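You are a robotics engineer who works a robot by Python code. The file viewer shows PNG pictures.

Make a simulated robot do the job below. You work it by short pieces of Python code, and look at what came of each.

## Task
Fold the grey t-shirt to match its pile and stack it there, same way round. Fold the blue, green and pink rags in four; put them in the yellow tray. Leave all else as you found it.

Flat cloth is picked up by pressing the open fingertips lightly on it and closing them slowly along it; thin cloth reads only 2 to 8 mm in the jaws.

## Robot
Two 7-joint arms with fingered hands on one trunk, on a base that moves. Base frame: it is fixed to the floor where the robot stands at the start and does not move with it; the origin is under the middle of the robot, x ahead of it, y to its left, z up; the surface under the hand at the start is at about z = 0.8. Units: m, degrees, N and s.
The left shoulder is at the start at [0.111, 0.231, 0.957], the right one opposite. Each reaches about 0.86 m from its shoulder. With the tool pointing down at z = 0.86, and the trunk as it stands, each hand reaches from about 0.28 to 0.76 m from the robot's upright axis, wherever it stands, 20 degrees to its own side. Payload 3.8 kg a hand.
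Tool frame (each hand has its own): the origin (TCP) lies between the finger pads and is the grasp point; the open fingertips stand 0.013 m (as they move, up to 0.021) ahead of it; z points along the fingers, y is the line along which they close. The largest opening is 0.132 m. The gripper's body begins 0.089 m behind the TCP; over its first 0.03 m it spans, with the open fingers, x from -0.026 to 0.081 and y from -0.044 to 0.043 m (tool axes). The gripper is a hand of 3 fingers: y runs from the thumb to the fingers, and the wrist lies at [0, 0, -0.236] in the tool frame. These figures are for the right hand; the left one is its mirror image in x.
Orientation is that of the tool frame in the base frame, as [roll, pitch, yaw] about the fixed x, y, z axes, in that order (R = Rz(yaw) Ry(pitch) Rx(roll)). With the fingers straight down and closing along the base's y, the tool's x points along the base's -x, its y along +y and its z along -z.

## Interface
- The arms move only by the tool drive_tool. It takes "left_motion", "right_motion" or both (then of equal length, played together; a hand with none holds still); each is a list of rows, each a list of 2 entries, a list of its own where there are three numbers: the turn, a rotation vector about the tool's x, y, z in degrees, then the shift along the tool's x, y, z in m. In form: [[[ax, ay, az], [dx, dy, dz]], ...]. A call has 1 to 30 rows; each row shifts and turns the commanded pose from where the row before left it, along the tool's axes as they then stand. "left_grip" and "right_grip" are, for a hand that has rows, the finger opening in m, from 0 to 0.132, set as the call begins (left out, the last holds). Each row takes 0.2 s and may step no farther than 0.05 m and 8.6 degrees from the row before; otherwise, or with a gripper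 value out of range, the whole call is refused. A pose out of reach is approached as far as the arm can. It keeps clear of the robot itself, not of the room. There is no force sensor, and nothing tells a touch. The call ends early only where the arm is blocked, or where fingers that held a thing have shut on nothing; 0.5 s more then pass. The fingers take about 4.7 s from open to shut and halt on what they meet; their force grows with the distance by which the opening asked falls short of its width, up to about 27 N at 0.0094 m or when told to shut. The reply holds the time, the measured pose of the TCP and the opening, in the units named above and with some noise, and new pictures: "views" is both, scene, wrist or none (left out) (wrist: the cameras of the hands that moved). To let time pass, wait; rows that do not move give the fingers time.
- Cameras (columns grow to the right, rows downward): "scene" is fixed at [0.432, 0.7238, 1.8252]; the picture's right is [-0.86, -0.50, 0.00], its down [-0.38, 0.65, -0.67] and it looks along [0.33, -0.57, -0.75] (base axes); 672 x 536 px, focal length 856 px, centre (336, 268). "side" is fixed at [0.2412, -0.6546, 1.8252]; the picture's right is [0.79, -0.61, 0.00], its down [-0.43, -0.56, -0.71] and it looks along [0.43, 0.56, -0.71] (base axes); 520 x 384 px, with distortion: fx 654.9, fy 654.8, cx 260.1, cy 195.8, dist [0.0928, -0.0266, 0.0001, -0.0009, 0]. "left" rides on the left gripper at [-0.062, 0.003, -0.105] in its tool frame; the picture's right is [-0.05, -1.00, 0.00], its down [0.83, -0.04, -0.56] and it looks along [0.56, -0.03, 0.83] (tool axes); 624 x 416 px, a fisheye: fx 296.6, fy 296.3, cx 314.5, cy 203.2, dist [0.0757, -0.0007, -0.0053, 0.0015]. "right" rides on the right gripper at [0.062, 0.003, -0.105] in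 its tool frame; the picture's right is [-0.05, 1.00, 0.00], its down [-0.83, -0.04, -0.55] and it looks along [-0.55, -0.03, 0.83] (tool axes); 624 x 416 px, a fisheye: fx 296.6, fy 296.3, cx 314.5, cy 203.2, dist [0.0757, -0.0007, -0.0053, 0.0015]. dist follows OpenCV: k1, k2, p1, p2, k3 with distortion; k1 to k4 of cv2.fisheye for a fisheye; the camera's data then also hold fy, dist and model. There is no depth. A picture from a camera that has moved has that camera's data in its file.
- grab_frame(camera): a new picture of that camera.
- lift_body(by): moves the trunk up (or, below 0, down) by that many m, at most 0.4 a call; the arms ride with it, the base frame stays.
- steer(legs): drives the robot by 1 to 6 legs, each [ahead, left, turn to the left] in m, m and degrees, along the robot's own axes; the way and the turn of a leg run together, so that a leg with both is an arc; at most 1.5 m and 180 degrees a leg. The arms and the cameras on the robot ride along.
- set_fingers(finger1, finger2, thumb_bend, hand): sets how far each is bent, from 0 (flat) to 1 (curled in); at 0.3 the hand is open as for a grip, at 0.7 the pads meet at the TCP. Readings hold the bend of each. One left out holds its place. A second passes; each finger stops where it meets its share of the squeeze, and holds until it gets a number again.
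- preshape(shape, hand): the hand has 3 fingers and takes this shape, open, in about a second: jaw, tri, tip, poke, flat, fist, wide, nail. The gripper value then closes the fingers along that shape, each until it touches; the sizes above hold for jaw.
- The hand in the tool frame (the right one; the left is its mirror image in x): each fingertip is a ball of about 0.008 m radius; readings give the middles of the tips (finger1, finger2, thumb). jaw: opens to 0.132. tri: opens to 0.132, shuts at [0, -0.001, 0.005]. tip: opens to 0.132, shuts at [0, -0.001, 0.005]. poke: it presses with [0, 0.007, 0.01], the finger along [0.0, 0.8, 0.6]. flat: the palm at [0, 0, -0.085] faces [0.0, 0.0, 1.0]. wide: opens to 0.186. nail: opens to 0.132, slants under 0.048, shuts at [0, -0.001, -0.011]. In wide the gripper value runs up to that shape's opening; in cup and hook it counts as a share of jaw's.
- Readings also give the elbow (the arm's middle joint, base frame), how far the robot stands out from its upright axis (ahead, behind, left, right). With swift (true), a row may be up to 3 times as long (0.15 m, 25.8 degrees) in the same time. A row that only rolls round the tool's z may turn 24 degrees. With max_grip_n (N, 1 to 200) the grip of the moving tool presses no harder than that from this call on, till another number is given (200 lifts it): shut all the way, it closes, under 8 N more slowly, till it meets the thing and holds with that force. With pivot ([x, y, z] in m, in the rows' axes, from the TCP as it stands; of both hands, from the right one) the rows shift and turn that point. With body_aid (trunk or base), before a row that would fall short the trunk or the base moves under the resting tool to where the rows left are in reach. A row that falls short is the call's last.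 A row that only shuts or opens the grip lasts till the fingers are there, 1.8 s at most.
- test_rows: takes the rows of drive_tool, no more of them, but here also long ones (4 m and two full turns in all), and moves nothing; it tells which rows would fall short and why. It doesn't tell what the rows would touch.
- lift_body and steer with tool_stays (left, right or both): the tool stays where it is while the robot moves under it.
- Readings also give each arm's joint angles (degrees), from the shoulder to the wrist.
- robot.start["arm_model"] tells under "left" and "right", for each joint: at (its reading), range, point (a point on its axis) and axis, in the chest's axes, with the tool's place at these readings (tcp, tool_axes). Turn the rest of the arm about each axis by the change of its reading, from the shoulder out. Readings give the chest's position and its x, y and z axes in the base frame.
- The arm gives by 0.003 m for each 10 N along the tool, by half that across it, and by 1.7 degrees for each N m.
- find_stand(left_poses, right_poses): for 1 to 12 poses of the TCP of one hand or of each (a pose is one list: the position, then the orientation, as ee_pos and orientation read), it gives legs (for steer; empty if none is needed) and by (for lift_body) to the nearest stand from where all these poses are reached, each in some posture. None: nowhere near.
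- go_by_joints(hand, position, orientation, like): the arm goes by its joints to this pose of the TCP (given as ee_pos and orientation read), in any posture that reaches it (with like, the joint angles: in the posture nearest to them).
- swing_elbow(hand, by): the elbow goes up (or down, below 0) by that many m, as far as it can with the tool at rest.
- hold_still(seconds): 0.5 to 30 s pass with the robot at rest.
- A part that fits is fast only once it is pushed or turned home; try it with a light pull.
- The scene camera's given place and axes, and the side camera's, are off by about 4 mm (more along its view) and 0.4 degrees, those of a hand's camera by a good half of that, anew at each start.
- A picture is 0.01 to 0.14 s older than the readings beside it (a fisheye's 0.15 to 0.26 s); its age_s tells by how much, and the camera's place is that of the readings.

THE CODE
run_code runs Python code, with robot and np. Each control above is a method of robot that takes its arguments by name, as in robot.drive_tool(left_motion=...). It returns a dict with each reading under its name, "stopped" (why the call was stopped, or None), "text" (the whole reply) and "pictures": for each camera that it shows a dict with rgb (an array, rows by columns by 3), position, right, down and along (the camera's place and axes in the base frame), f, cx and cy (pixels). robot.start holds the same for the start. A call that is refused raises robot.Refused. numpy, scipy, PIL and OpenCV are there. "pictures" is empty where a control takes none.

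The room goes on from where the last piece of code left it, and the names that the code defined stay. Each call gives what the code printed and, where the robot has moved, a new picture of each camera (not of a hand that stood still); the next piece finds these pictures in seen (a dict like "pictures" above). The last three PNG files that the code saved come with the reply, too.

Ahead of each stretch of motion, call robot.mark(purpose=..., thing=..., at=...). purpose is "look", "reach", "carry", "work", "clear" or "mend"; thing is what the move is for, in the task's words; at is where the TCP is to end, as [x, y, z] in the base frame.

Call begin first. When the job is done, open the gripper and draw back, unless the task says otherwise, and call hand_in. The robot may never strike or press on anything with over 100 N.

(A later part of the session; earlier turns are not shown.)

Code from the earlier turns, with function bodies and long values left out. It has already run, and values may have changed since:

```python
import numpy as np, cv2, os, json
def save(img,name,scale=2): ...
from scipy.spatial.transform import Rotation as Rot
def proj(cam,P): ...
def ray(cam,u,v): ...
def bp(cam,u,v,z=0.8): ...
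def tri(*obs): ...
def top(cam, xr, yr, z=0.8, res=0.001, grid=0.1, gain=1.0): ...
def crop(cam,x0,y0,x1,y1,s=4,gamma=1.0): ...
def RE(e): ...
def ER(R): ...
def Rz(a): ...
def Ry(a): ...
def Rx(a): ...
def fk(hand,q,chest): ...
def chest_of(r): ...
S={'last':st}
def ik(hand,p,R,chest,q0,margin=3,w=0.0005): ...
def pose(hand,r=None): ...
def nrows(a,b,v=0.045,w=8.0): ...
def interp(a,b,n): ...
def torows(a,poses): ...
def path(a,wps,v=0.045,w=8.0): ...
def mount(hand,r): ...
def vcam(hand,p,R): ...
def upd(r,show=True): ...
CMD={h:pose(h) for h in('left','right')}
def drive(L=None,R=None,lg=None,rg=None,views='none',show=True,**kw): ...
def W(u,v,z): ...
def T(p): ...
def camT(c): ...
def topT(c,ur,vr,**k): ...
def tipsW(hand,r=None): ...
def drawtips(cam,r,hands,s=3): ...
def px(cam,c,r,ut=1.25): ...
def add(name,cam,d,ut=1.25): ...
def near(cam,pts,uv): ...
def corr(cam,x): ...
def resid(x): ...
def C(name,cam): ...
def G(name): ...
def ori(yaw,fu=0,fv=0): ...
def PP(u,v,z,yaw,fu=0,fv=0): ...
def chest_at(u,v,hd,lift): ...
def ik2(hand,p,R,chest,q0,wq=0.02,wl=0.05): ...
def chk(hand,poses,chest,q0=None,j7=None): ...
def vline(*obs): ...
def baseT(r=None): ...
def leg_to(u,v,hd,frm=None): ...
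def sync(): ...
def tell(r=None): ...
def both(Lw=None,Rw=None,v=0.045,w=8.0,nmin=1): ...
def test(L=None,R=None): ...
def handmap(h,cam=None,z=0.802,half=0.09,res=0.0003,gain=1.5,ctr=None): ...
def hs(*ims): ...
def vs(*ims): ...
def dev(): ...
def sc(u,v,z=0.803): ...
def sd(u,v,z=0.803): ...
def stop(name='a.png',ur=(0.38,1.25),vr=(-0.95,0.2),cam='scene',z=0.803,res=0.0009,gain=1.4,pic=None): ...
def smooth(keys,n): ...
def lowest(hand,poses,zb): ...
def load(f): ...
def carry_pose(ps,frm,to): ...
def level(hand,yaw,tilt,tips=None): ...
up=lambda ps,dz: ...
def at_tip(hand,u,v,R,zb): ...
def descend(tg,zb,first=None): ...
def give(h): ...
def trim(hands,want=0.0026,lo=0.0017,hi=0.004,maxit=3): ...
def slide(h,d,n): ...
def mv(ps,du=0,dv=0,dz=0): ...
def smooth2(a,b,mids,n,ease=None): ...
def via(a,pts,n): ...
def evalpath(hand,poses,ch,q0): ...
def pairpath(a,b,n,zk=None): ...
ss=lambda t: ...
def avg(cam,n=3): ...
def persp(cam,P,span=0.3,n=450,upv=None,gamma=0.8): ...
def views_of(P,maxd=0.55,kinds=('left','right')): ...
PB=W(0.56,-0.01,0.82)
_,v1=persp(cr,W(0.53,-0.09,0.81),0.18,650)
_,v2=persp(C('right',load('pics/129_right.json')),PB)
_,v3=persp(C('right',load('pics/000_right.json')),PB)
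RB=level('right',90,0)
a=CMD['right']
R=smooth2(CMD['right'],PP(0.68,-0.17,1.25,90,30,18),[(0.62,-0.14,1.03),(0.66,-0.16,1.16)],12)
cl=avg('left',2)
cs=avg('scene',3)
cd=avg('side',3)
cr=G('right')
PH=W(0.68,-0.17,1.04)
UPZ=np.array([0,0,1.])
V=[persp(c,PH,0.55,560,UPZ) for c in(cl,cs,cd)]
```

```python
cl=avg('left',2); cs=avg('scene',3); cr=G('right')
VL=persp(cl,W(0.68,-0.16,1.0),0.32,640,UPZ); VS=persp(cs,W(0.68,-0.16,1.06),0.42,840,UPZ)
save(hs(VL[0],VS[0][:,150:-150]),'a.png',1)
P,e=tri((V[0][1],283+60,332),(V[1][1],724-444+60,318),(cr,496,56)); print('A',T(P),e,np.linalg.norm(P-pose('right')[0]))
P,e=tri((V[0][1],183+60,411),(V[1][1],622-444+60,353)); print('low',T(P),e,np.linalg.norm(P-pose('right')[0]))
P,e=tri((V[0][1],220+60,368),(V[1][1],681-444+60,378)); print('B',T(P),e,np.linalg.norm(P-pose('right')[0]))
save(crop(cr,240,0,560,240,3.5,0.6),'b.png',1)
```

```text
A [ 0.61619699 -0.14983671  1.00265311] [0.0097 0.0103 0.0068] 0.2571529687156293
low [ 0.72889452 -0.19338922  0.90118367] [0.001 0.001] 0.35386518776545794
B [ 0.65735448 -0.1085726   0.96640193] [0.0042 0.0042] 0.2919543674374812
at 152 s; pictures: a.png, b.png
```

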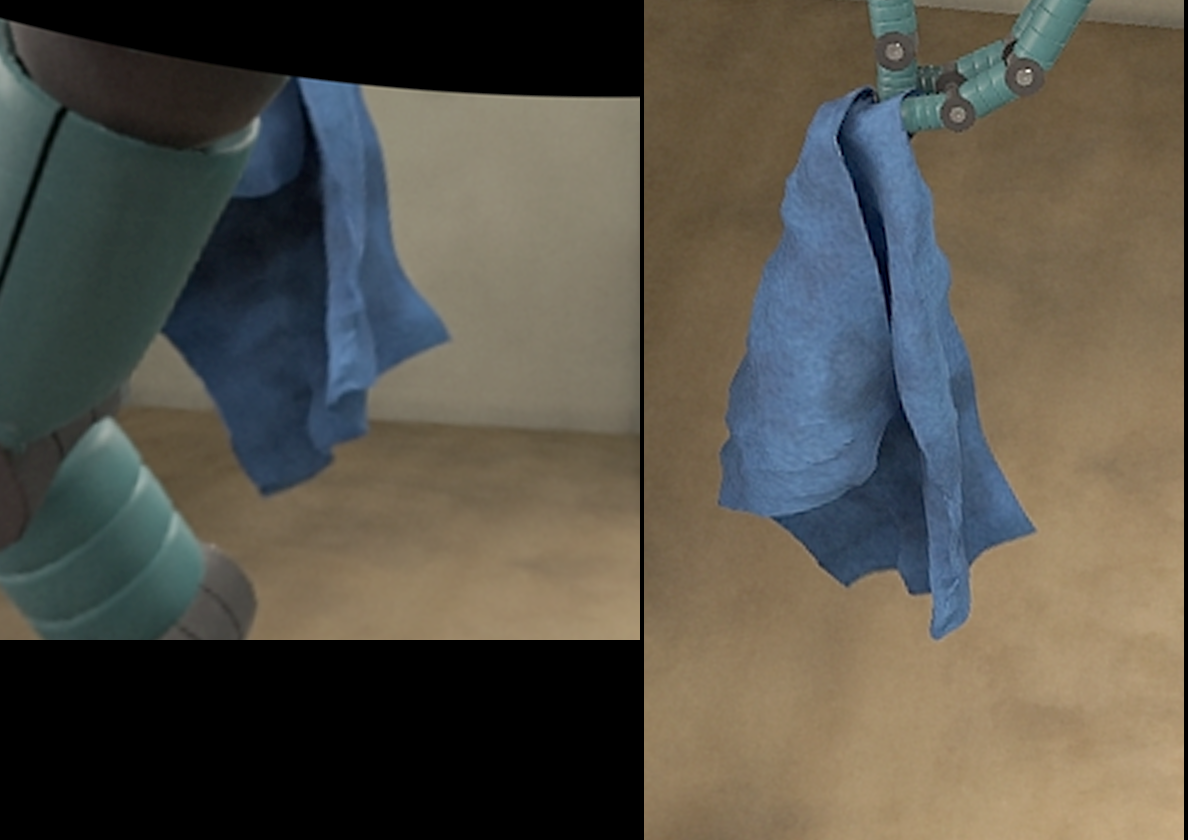

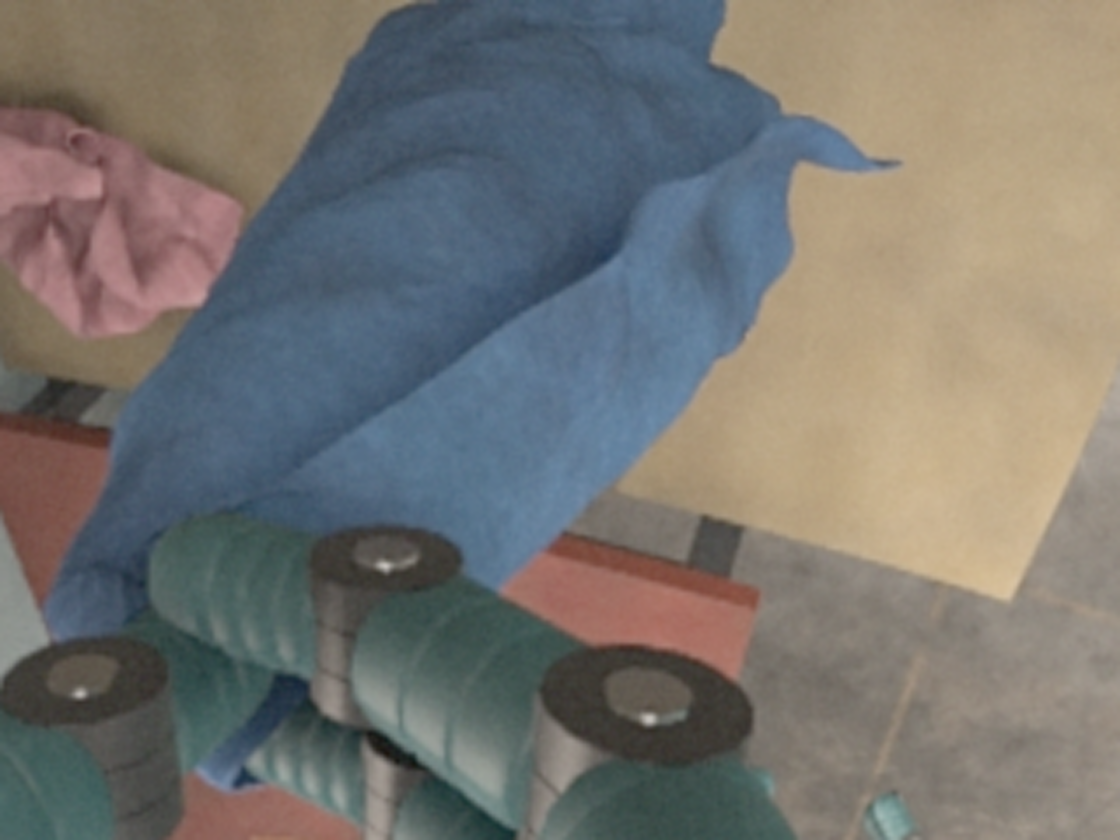

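```python
robot.mark(purpose='reach',thing='blue rag (neighbouring corner)',at=W(0.635,-0.155,1.005).round(3).tolist())
L=smooth2(CMD['left'],PP(0.555,-0.15,1.04,0,55,-8),[(0.53,0.06,1.0),(0.52,-0.08,1.04)],15)
chk('left',L[4::5],chest_of(S['last']),S['last']['left_joint angles'])
if test(L=L): r=drive(L=L,lg=0.05,show=False); tell()
cl=G('left'); cs=G('scene'); cr=G('right')
save(hs(crop(cl,180,40,460,300,2.5,0.7),crop(cs,430,170,560,320,4.4,0.7)),'a.png',1)
```

```text
l [0.53 0.06 1.  ] [ 95.  73. -77. 123. -95.  67.  45.] err 0.000 0.0 elbow [0.33 0.37 1.25] wrist [0.46 0.1  1.22] 
  l [ 0.52 -0.08  1.04] [ 117.   46.  -89.  125. -113.   78.   52.] err 0.000 0.0 elbow [0.4  0.22 1.32] wrist [ 0.38 -0.06  1.23] 
  l [ 0.555 -0.15   1.04 ] [ 125.   30. -103.  120. -133.   77.   41.] err 0.000 0.0 elbow [0.4  0.13 1.33] wrist [ 0.36 -0.12  1.17] 
every row is in reach
base T [ 0.081 -0.099  0.3  ] out [0.63, 0.28, 0.31, 0.42] stopped None t 155.6 chest z 1.1767
  l [ 0.5552 -0.1503  1.041 ] z [ 0.81 -0.12 -0.57] y [ 0.06  0.99 -0.12] w 0.0498 elb [0.42 0.14 1.3 ] q [117, 32, -95, 120, -136, 83, 34]
  r [ 0.6798 -0.1704  1.2505] z [ 0.49  0.29 -0.82] y [-0.87  0.08 -0.49] w 0.0 elb [ 0.37 -0.45  1.36] q [122, 54, -79, 77, -77, 73, 53]
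at 156 s; pictures: scene, left, side, a.png
```

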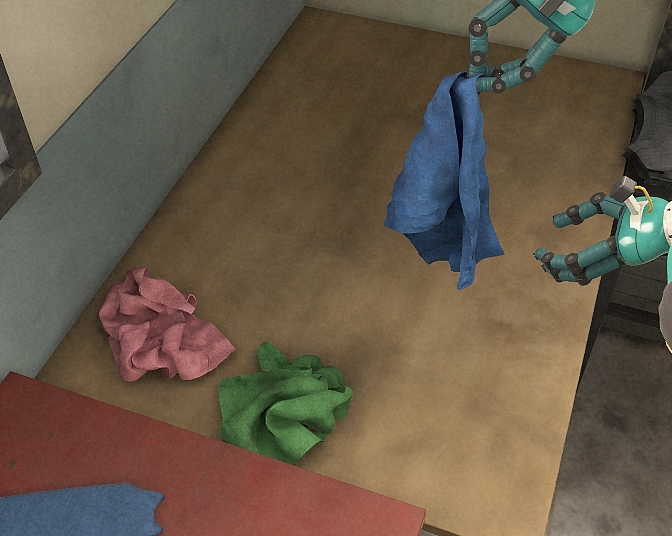

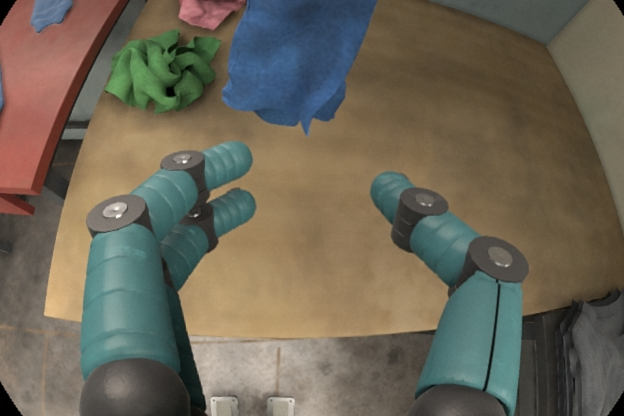

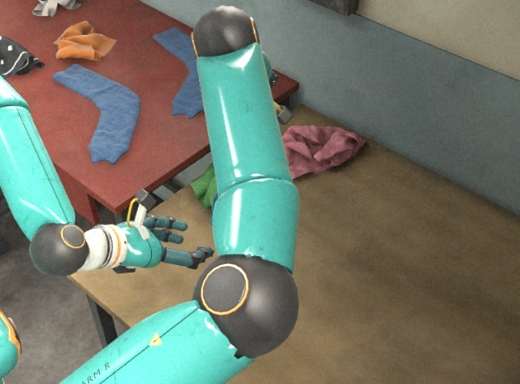

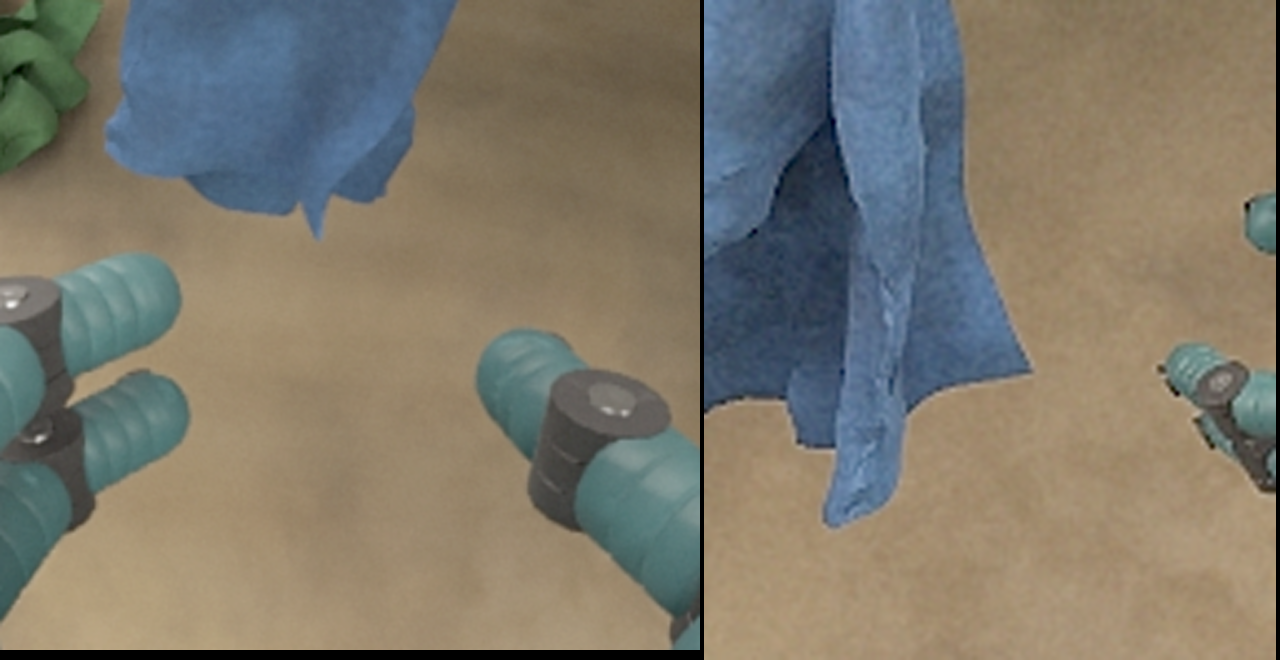

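```python
P,e=tri((cl,307.3,135),(cs,504.3,254.3)); print(T(P),e)
P2_,e=tri((cl,301,120),(cs,476,264)); print(T(P2_),e)
g=T(P)+np.array([0.017,0.0,0.008]); Rg=CMD['left'][1]
tg=(W(*g)-Rg[:,2]*0.002,Rg)
mid=(tg[0]+W(-0.035,0,0.008),Rg)
L=path(CMD['left'],[mid,tg],0.02)
r=drive(L=L,lg=0.04,show=False); tell()
cl=G('left'); cs=G('scene')
save(hs(crop(cl,180,40,460,300,2.5,0.7),crop(cs,430,170,560,320,4.4,0.7)),'a.png',1)
```

```text
[ 0.61519427 -0.15767099  0.98985276] [0.0014 0.0014]
[ 0.6501217  -0.15741527  0.95814729] [0.001 0.001]
base T [ 0.081 -0.099  0.3  ] out [0.63, 0.28, 0.31, 0.42] stopped None t 157.1 chest z 1.1767
  l [ 0.6302 -0.1575  0.9985] z [ 0.81 -0.12 -0.57] y [ 0.06  0.99 -0.12] w 0.0398 elb [0.43 0.14 1.26] q [110, 29, -99, 104, -141, 72, 28]
  r [ 0.6796 -0.1701  1.2507] z [ 0.49  0.29 -0.82] y [-0.87  0.08 -0.49] w 0.0 elb [ 0.37 -0.45  1.36] q [122, 54, -79, 77, -77, 73, 53]
at 157 s; pictures: scene, left, side, a.png
```

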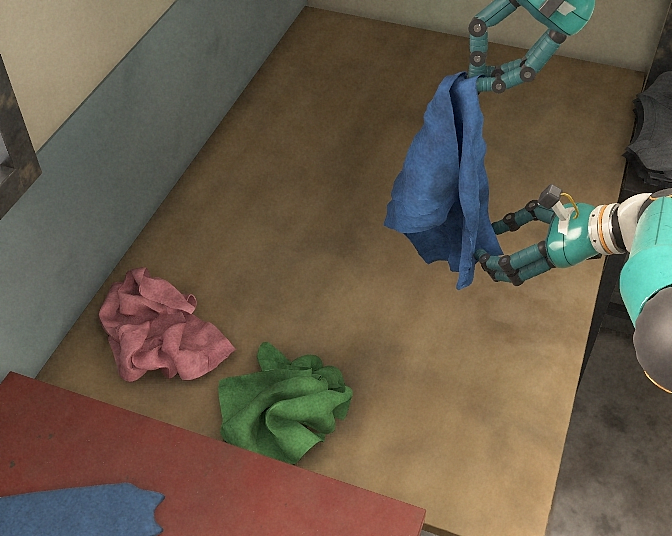

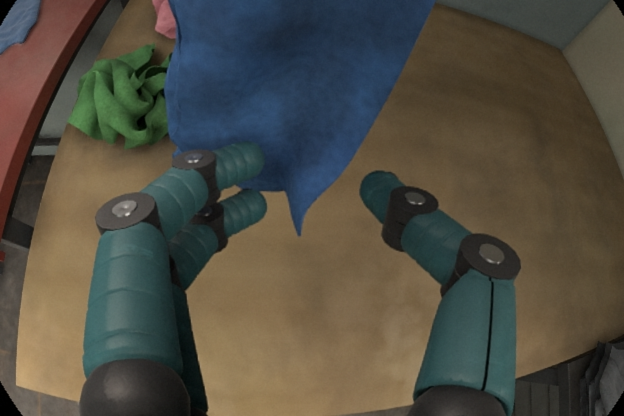

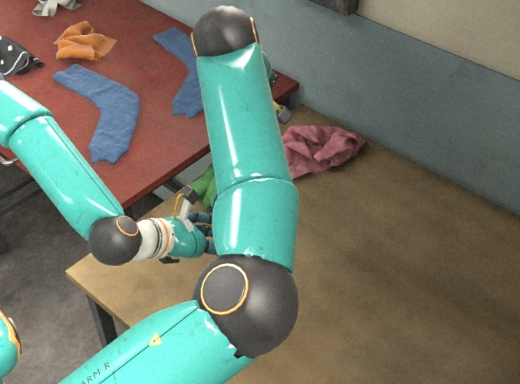

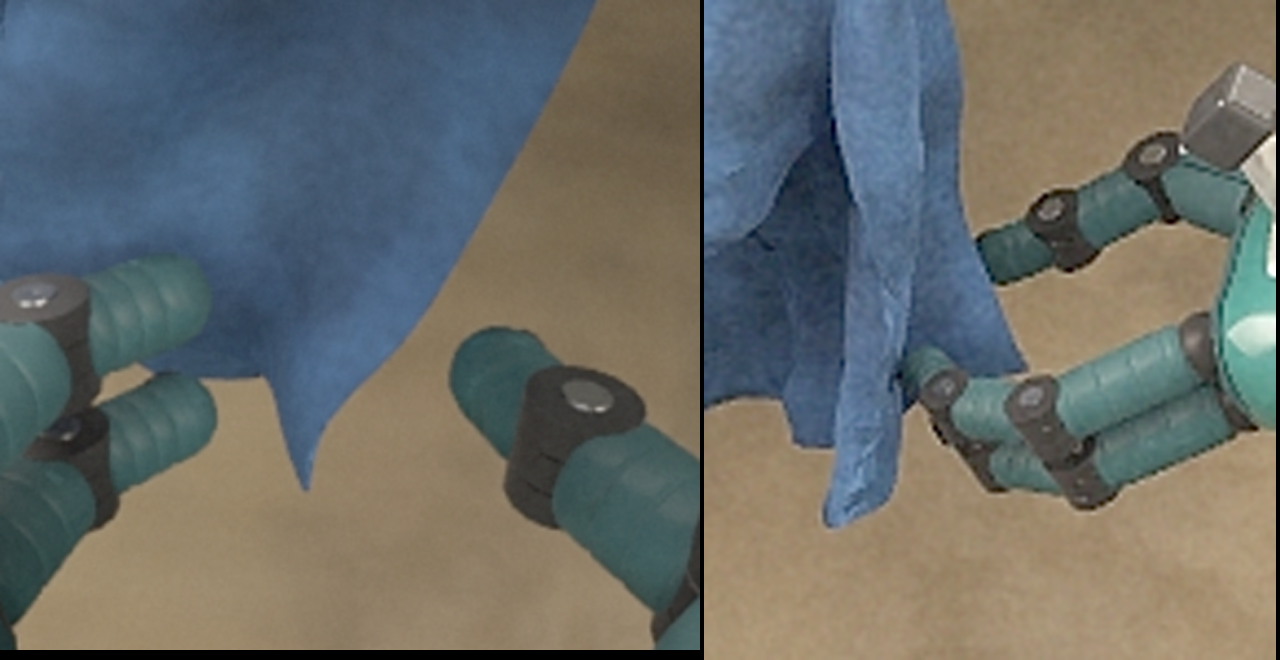

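```python
a=mv(CMD['left'],0.004,0,-0.004)
r=drive(L=[a]*9,lg=0.0,show=False); dev()
robot.mark(purpose='work',thing='blue rag (spread it)',at=W(0.66,-0.04,1.13).round(3).tolist())
def swing(bl,br,n,d0=None,d1=None):
    """both hands to bl,br; the line between them turns, its length going from the present to the final one"""
    al,ar=CMD['left'],CMD['right']; x0=al[0]-ar[0]; x1=bl[0]-br[0]; l0,l1=np.linalg.norm(x0),np.linalg.norm(x1)
    ax=np.cross(x0,x1); an=np.arctan2(np.linalg.norm(ax),x0@x1); ax/=max(np.linalg.norm(ax),1e-9)
    RL=interp(al,bl,n); RR=interp(ar,br,n); L=[];R=[]
    for k in range(n):
        t=(k+1)/n; c=(RL[k][0]+RR[k][0])/2; x=Rot.from_rotvec(ax*an*t).apply(x0/l0)*(l0+(l1-l0)*t-0.012*np.sin(np.pi*t))
        L.append((c+x/2,RL[k][1])); R.append((c-x/2,RR[k][1]))
    return L,R
L,R=swing(PP(0.66,-0.045,1.135,-90,15,-15),PP(0.66,-0.295,1.14,90,15,15),16)
chk('left',L[3::4],chest_of(S['last']),S['last']['left_joint angles'])
if test(L,R): r=drive(L=L,R=R,show=False); dev(); tell()
```

```text
left dev mm [-0.4  0.2 -0.1] rot [-0.1  0.4 -0.1] w 0.0 tips [[-12.4, 7.3, 6.7], [12.0, 6.5, 7.7], [-0.4, -6.6, 5.5]] tipz [0.9923 0.972  0.9849] [0.7, 0.7, 0.7]
right dev mm [-0.1 -0.1  0.4] rot [-0.1  0.3  0. ] w 0.0 tips [[12.5, -4.7, 1.6], [-11.9, 2.4, 6.1], [-0.1, -8.3, 3.3]] tipz [1.2398 1.2397 1.2438] [0.75, 0.72, 0.7]
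  l [ 0.638 -0.114  1.015] [ 110.   43.  -97.  110. -135.   57.   -3.] err 0.000 0.0 elbow [0.41 0.22 1.28] wrist [ 0.47 -0.05  1.17] 
  l [ 0.644 -0.08   1.047] [ 109.   53.  -90.  106. -111.   50.  -48.] err 0.000 0.0 elbow [0.39 0.27 1.28] wrist [ 0.51 -0.    1.22] 
  l [ 0.651 -0.056  1.087] [108.  54. -81.  94. -88.  60. -93.] err 0.000 0.0 elbow [0.39 0.27 1.29] wrist [0.55 0.02 1.29] 
  l [ 0.66  -0.045  1.135] [ 113.   47.  -78.   75.  -75.   77. -127.] err 0.000 0.0 elbow [0.4  0.23 1.31] wrist [0.6  0.02 1.36] 
every row is in reach
left dev mm [-0.2 -0.4  0.4] rot [ 0.3 -0.2 -0.2] w 0.0 tips [[-11.7, 3.9, 5.1], [12.1, 2.5, 6.2], [0.0, 0.8, 2.3]] tipz [1.1267 1.1191 1.1255] [0.71, 0.72, 0.7]
right dev mm [-0.3 -0.9  0.4] rot [-0.2 -0.1  0.1] w 0.0 tips [[12.5, -4.7, 1.6], [-11.9, 2.4, 6.1], [-0.1, -8.3, 3.3]] tipz [1.1289 1.1292 1.1314] [0.75, 0.72, 0.7]
base T [ 0.081 -0.099  0.3  ] out [0.62, 0.28, 0.39, 0.5] stopped None t 163.6 chest z 1.1761
  l [ 0.6598 -0.0454  1.1354] z [ 0.25 -0.26 -0.93] y [0.97 0.04 0.25] w 0.0 elb [0.38 0.22 1.35] q [124, 48, -97, 75, -60, 67, -132]
  r [ 0.6597 -0.2959  1.1404] z [ 0.25  0.26 -0.93] y [-0.97  0.04 -0.25] w 0.0 elb [ 0.35 -0.52  1.31] q [111, 66, -81, 80, -69, 78, 39]
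at 164 s; pictures: scene, right, left, side
```

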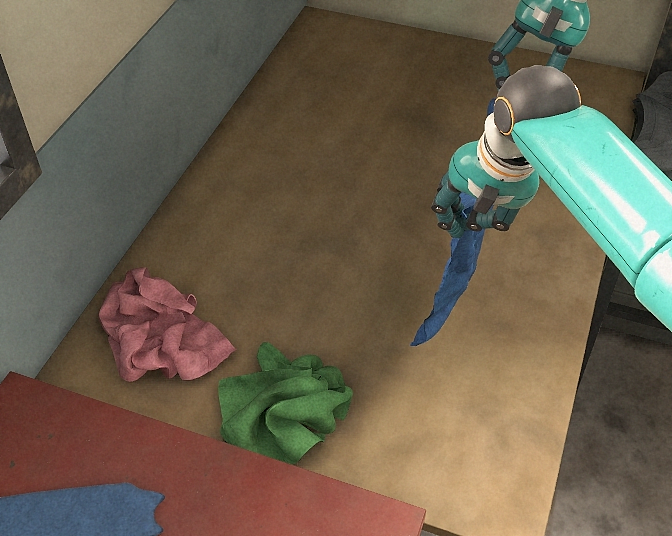

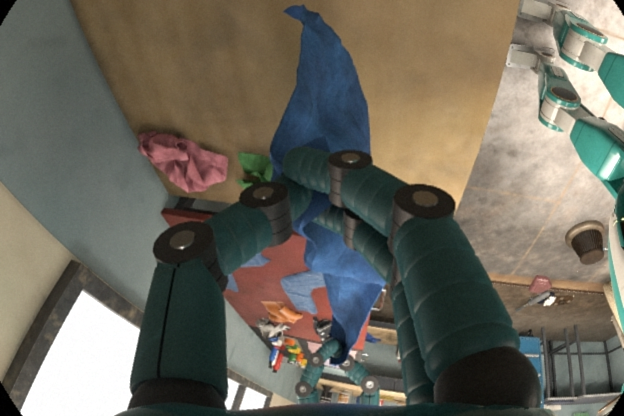

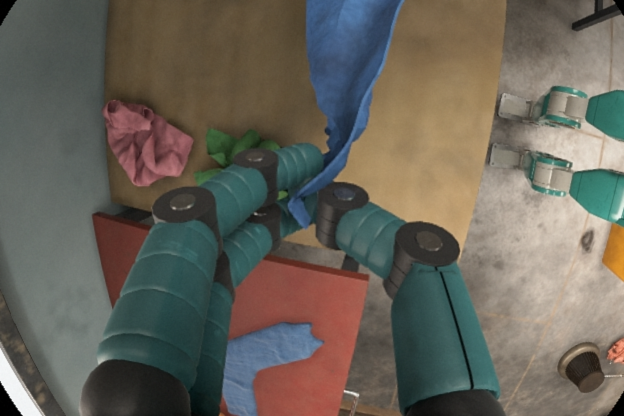

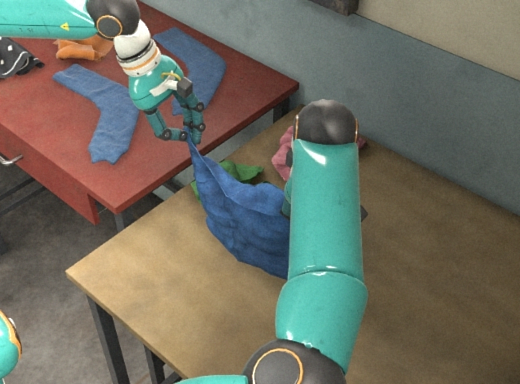

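```python
def front(cam,u,vr,zr,res=0.0007,gain=1.3):
    vs_=np.arange(vr[1],vr[0],-res); zs=np.arange(zr[1],zr[0],-res); Vv,Z=np.meshgrid(vs_,zs)
    uv=proj(camT(cam),np.stack([np.full_like(Z,u),Vv,Z],-1)).astype(np.float32)
    im=np.clip(cv2.remap(np.ascontiguousarray(cam['rgb']),uv[...,0],uv[...,1],cv2.INTER_CUBIC)*gain,0,255).astype(np.uint8)
    for z in np.arange(np.ceil(zr[0]/.05)*.05,zr[1],.05):
        r=int((zr[1]-z)/res); cv2.line(im,(0,r),(im.shape[1],r),(200,200,0),1); cv2.putText(im,f'{z:.2f}',(2,r-2),0,0.42,(255,255,255),1)
    for v in np.arange(np.ceil(vr[0]/.05)*.05,vr[1],.05):
        c=int((vr[1]-v)/res); cv2.line(im,(c,0),(c,im.shape[0]),(200,200,0),1); cv2.putText(im,f'{v:.2f}',(c+2,12),0,0.42,(255,255,255),1)
    return im
cd=avg('side'); cs=avg('scene'); cr=G('right'); cl=G('left')
save(front(cd,0.66,(-0.4,0.05),(0.78,1.2)),'a.png',1)
print('lower left corner',T(bp(cs,411,346,0.85)),T(bp(cs,411,346,0.88)), 'lower right',T(bp(cr,285,11,0.85)),T(bp(cr,285,11,0.88)))
```

```text
lower left corner [ 0.71083152 -0.07401347  0.85      ] [ 0.70589719 -0.0520865   0.88      ] lower right [ 0.77038894 -0.30241409  0.85      ] [ 0.75930993 -0.30883572  0.88      ]
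at 167 s; pictures: a.png
```

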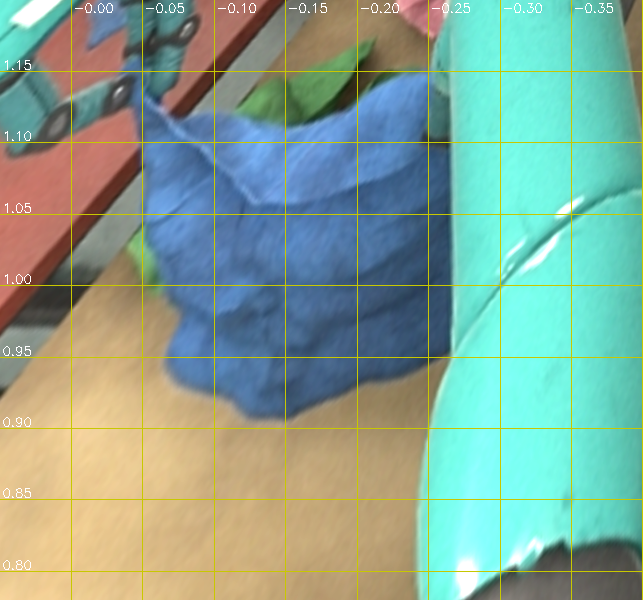

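```python
r=upd(robot.steer(legs=[leg_to(0.17,-0.22,0)]),False); tell(); sync()
pl_,pr_=T(CMD['left'][0]),T(CMD['right'][0]); c=(pl_+pr_)/2
m=both([PP(0.79,c[1]+0.133,1.125,-90,25,-15)],[PP(0.79,c[1]-0.133,1.13,90,25,15)],v=0.015,w=4)
if test(**m): r=drive(**m,show=False); dev(); tell()
```

```text
base T [ 0.168 -0.218  0.4  ] out [0.62, 0.28, 0.39, 0.5] stopped None t 169.7 chest z 1.1761
  l [ 0.7514 -0.167   1.1345] z [ 0.25 -0.26 -0.93] y [0.97 0.03 0.25] w 0.0 elb [0.47 0.1  1.35] q [124, 48, -97, 75, -60, 67, -132]
  r [ 0.7503 -0.4171  1.1394] z [ 0.25  0.26 -0.93] y [-0.97  0.04 -0.25] w 0.0 elb [ 0.44 -0.64  1.31] q [111, 66, -81, 80, -69, 78, 39]
every row is in reach
left dev mm [-0.3  0.7  1.1] rot [ 0.1  0.  -0. ] w 0.0 tips [[-11.7, 3.9, 5.1], [12.1, 2.5, 6.2], [0.1, 1.2, 2.5]] tipz [1.1182 1.1107 1.1164] [0.71, 0.72, 0.7]
right dev mm [-0.4  0.2  1. ] rot [-0.  -0.1  0.3] w 0.0 tips [[12.5, -4.7, 1.6], [-11.9, 2.4, 6.1], [-0.1, -8.3, 3.3]] tipz [1.1204 1.1197 1.1236] [0.75, 0.72, 0.7]
base T [ 0.169 -0.218  0.4  ] out [0.66, 0.28, 0.4, 0.5] stopped None t 170.9 chest z 1.1762
  l [ 0.7897 -0.1583  1.1261] z [ 0.42 -0.25 -0.87] y [0.91 0.06 0.42] w 0.0 elb [0.47 0.11 1.35] q [123, 49, -100, 78, -70, 57, -128]
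  r [ 0.7896 -0.4248  1.131 ] z [ 0.42  0.25 -0.87] y [-0.91  0.06 -0.42] w 0.0 elb [ 0.44 -0.65  1.3 ] q [108, 67, -81, 82, -77, 67, 40]
at 171 s; pictures: scene, right, left, side
```

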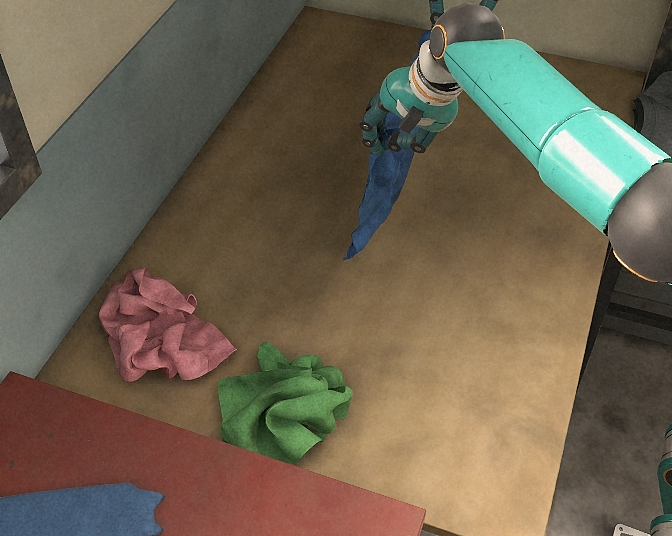

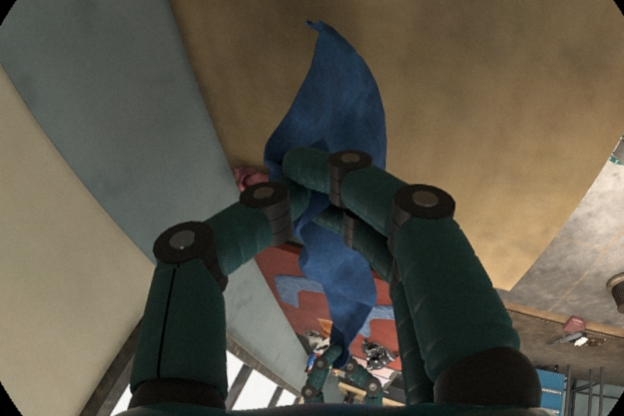

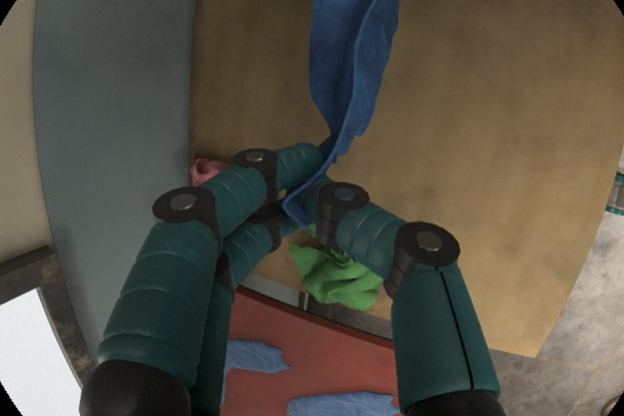

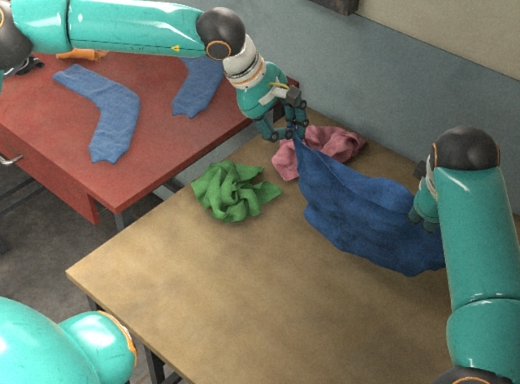

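```python
vl,vr=c[1]+0.139,c[1]-0.139
kL=[(0.79,c[1]+0.133,1.125,-90,25,-15),(0.795,vl,1.06,-90,25,-14),(0.74,vl,0.985,-90,22,-12),(0.66,vl,0.915,-90,18,-10),(0.59,vl,0.865,-90,14,-8),(0.55,vl,0.845,-90,12,-8)]
kR=[(0.79,c[1]-0.133,1.13,90,25,15),(0.795,vr,1.065,90,25,14),(0.74,vr,0.99,90,22,12),(0.66,vr,0.92,90,18,10),(0.59,vr,0.87,90,14,8),(0.55,vr,0.85,90,12,8)]
L=smooth(kL,16); R=smooth(kR,16)
if test(L,R): r=drive(L=L,R=R,show=False); dev(); tell()
k=dict(ur=(0.46,0.92),vr=(-0.52,-0.06),res=0.0009,z=0.805,gain=1.5)
save(vs(hs(stop(None,cam='right',**k),stop(None,cam='left',**k)),hs(stop(None,cam='scene',**k),stop(None,cam='side',**k))),'a.png',1)
```

```text
every row is in reach
left dev mm [-0.1 -0.5  0.1] rot [-0.2  0.1 -0.1] w 0.0 tips [[-11.7, 3.9, 5.1], [12.1, 2.5, 6.2], [0.1, 1.2, 2.5]] tipz [0.8346 0.83   0.8349] [0.71, 0.72, 0.7]
right dev mm [-0.   0.1  0.8] rot [0.  0.1 0.1] w 0.0 tips [[12.5, -4.7, 1.6], [-11.9, 2.4, 6.1], [-0.1, -8.3, 3.3]] tipz [0.8405 0.838  0.8413] [0.75, 0.72, 0.7]
base T [ 0.169 -0.218  0.4  ] out [0.42, 0.28, 0.39, 0.57] stopped None t 177.3 chest z 1.1767
  l [ 0.5499 -0.1535  0.8451] z [ 0.21 -0.14 -0.97] y [0.98 0.02 0.21] w 0.0 elb [0.5  0.1  1.27] q [110, 44, -117, 122, -115, 45, -68]
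  r [ 0.55   -0.4309  0.8508] z [ 0.21  0.14 -0.97] y [-0.98  0.02 -0.21] w 0.0 elb [ 0.4  -0.71  1.22] q [85, 76, -96, 130, -114, 54, 81]
at 177 s; pictures: scene, right, left, side, a.png
```

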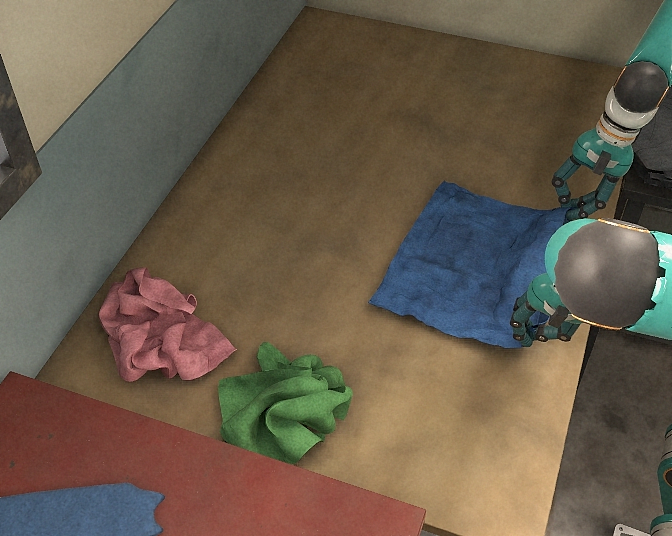

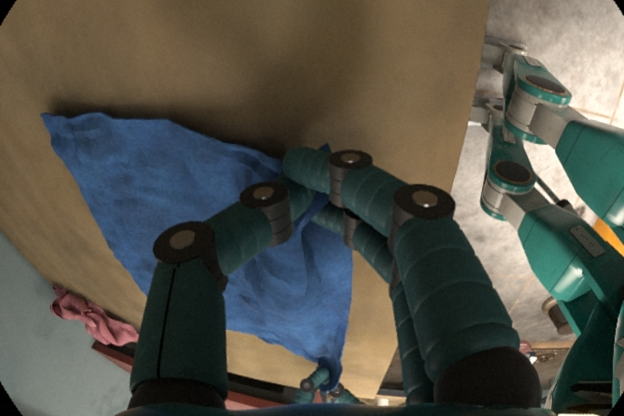

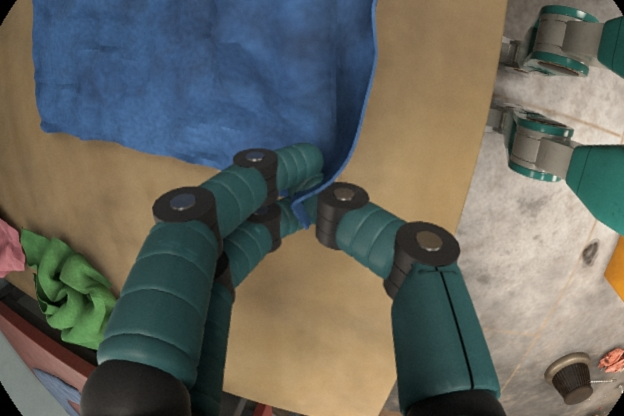

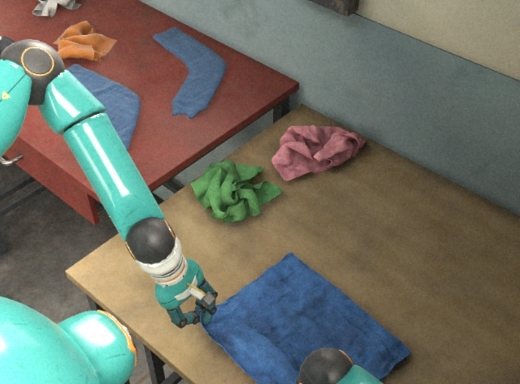

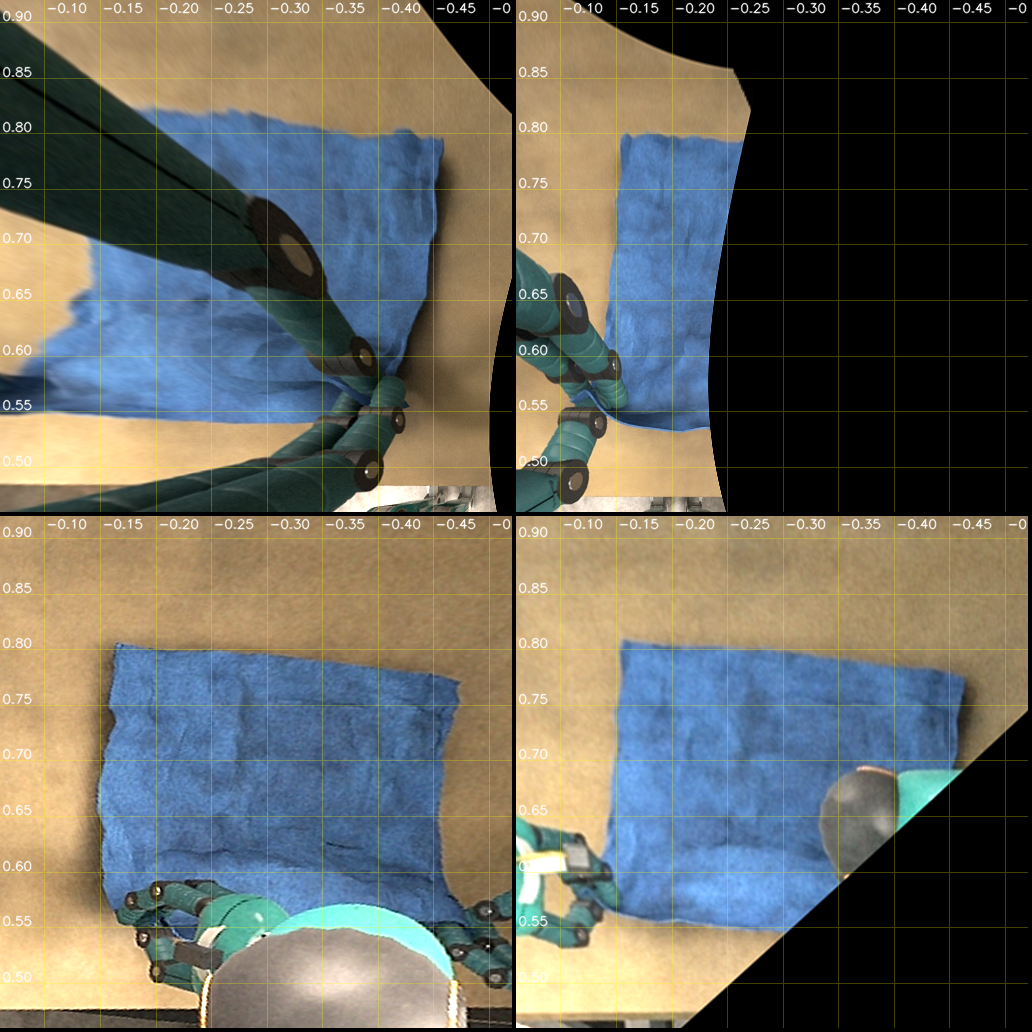

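```python
cr=avg('right',2); cl=avg('left',2); cs=avg('scene',4); cd=avg('side',3)
save(vs(hs(crop(cr,230,110,400,280,4,0.6),crop(cl,230,110,400,280,4,0.6)),hs(crop(cs,540,170,625,245,8,0.6),crop(cd,165,280,250,355,8,0.7))),'a.png',1)
print(T(tri((cs,369,301),(cd,291,252))[0]),T(tri((cs,444,181),(cd,411,353))[0]))
```

```text
[ 0.80284197 -0.16104402  0.81282302] [ 0.76952885 -0.46584985  0.81070423]
at 177 s; pictures: a.png
```

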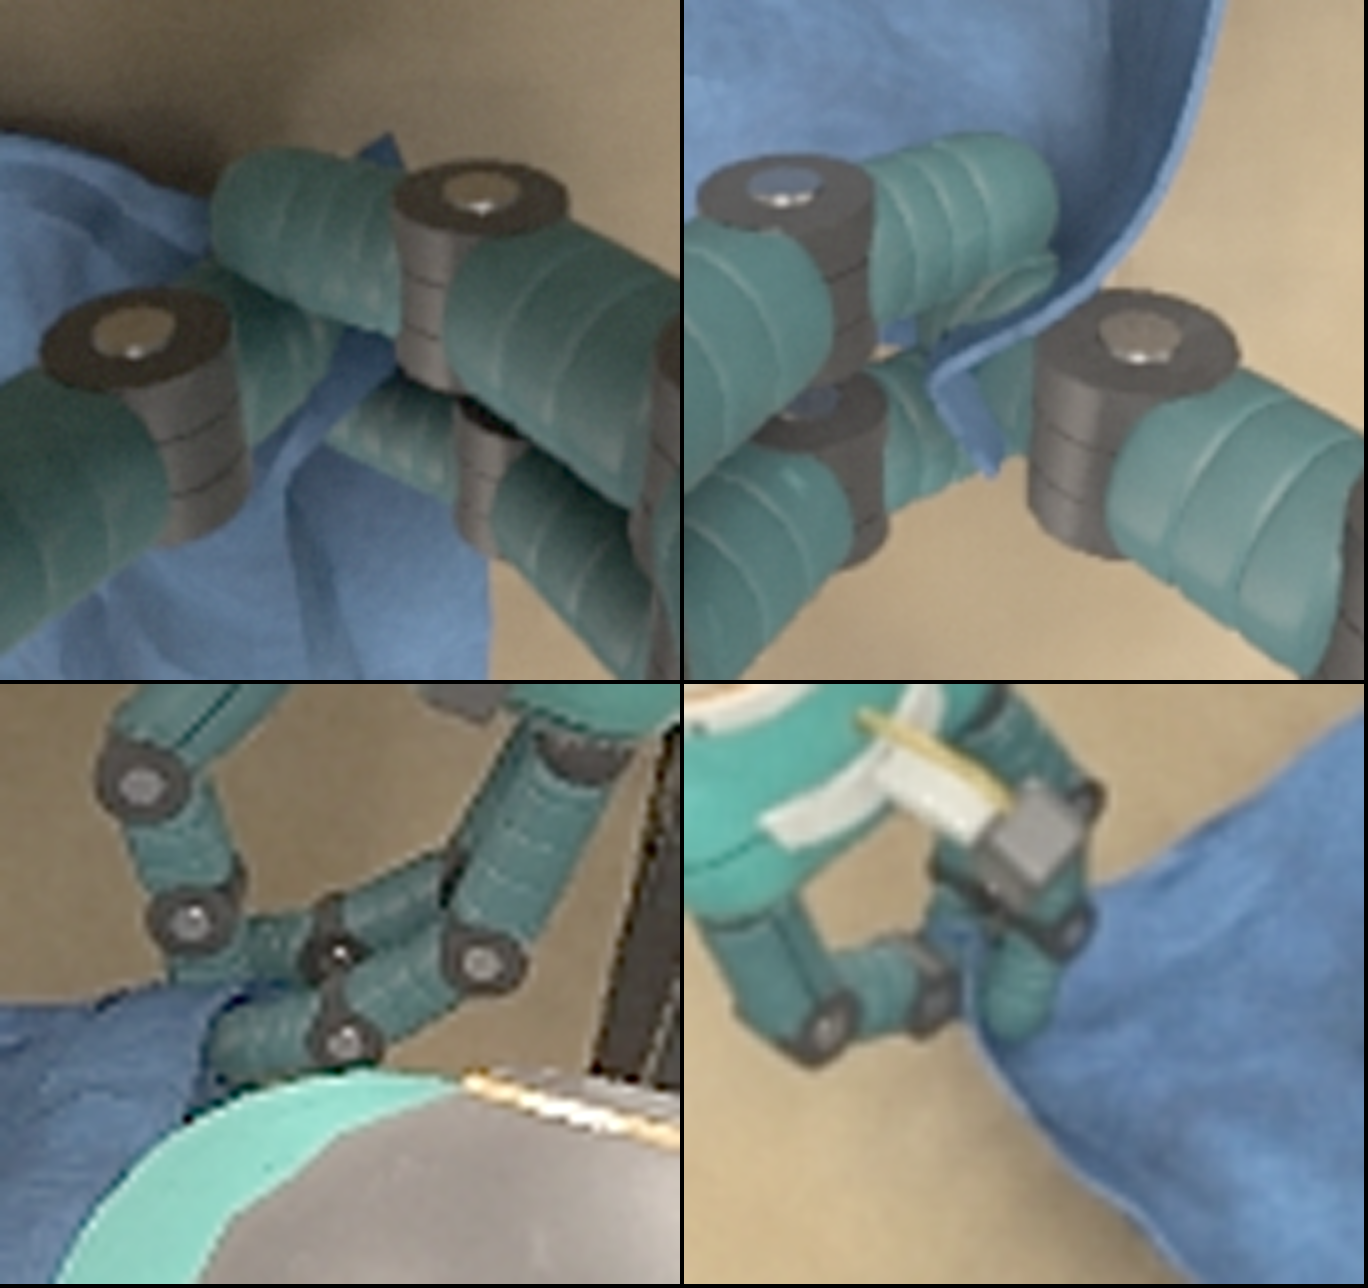

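```python
robot.mark(purpose='work',thing='blue rag (first fold)',at=W(0.768,-0.178,0.828).round(3).tolist())
kL=[(0.55,vl,0.845,-90,12,-8),(0.585,-0.158,0.885,-92,8,-8),(0.645,-0.165,0.90,-94,5,-8),(0.71,-0.172,0.878,-96,3,-10),(0.755,-0.177,0.84,-96,2,-12)]
kR=[(0.55,vr,0.85,90,12,8),(0.578,-0.436,0.885,88,6,6),(0.622,-0.442,0.897,86,0,4),(0.675,-0.448,0.878,84,-5,3),(0.712,-0.452,0.843,84,-8,3)]
L=smooth(kL,14); R=smooth(kR,14)
if test(L,R): r=drive(L=L,R=R,show=False); dev(); tell()
k=dict(ur=(0.55,0.90),vr=(-0.52,-0.08),res=0.0007,z=0.808,gain=1.5)
save(vs(hs(stop(None,cam='right',**k),stop(None,cam='left',**k)),hs(stop(None,cam='scene',**k),stop(None,cam='side',**k))),'a.png',1)
```

```text
every row is in reach
left dev mm [-0.3 -1.4  0.1] rot [ 0.3 -0.1  0.1] w 0.0 tips [[-11.7, 3.9, 5.1], [12.1, 2.5, 6.2], [0.2, 0.4, 1.9]] tipz [0.8297 0.8237 0.8302] [0.71, 0.71, 0.7]
right dev mm [0.3 0.4 0.5] rot [ 0.1  0.1 -0.1] w 0.0 tips [[12.5, -4.7, 1.6], [-11.9, 2.4, 6.1], [-0.1, -8.3, 3.3]] tipz [0.8328 0.8302 0.8311] [0.75, 0.72, 0.7]
base T [ 0.169 -0.218  0.4  ] out [0.63, 0.28, 0.34, 0.46] stopped None t 180.6 chest z 1.1759
  l [ 0.7547 -0.1784  0.8401] z [ 0.03 -0.21 -0.98] y [ 0.99 -0.1   0.05] w 0.0 elb [0.53 0.04 1.18] q [97, 28, -101, 55, -64, 58, -147]
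  r [ 0.7123 -0.4516  0.8435] z [-0.14  0.05 -0.99] y [-0.98  0.1   0.14] w 0.0 elb [ 0.5  -0.6   1.18] q [89, 49, -92, 66, -74, 75, 38]
at 181 s; pictures: scene, right, left, side, a.png
```

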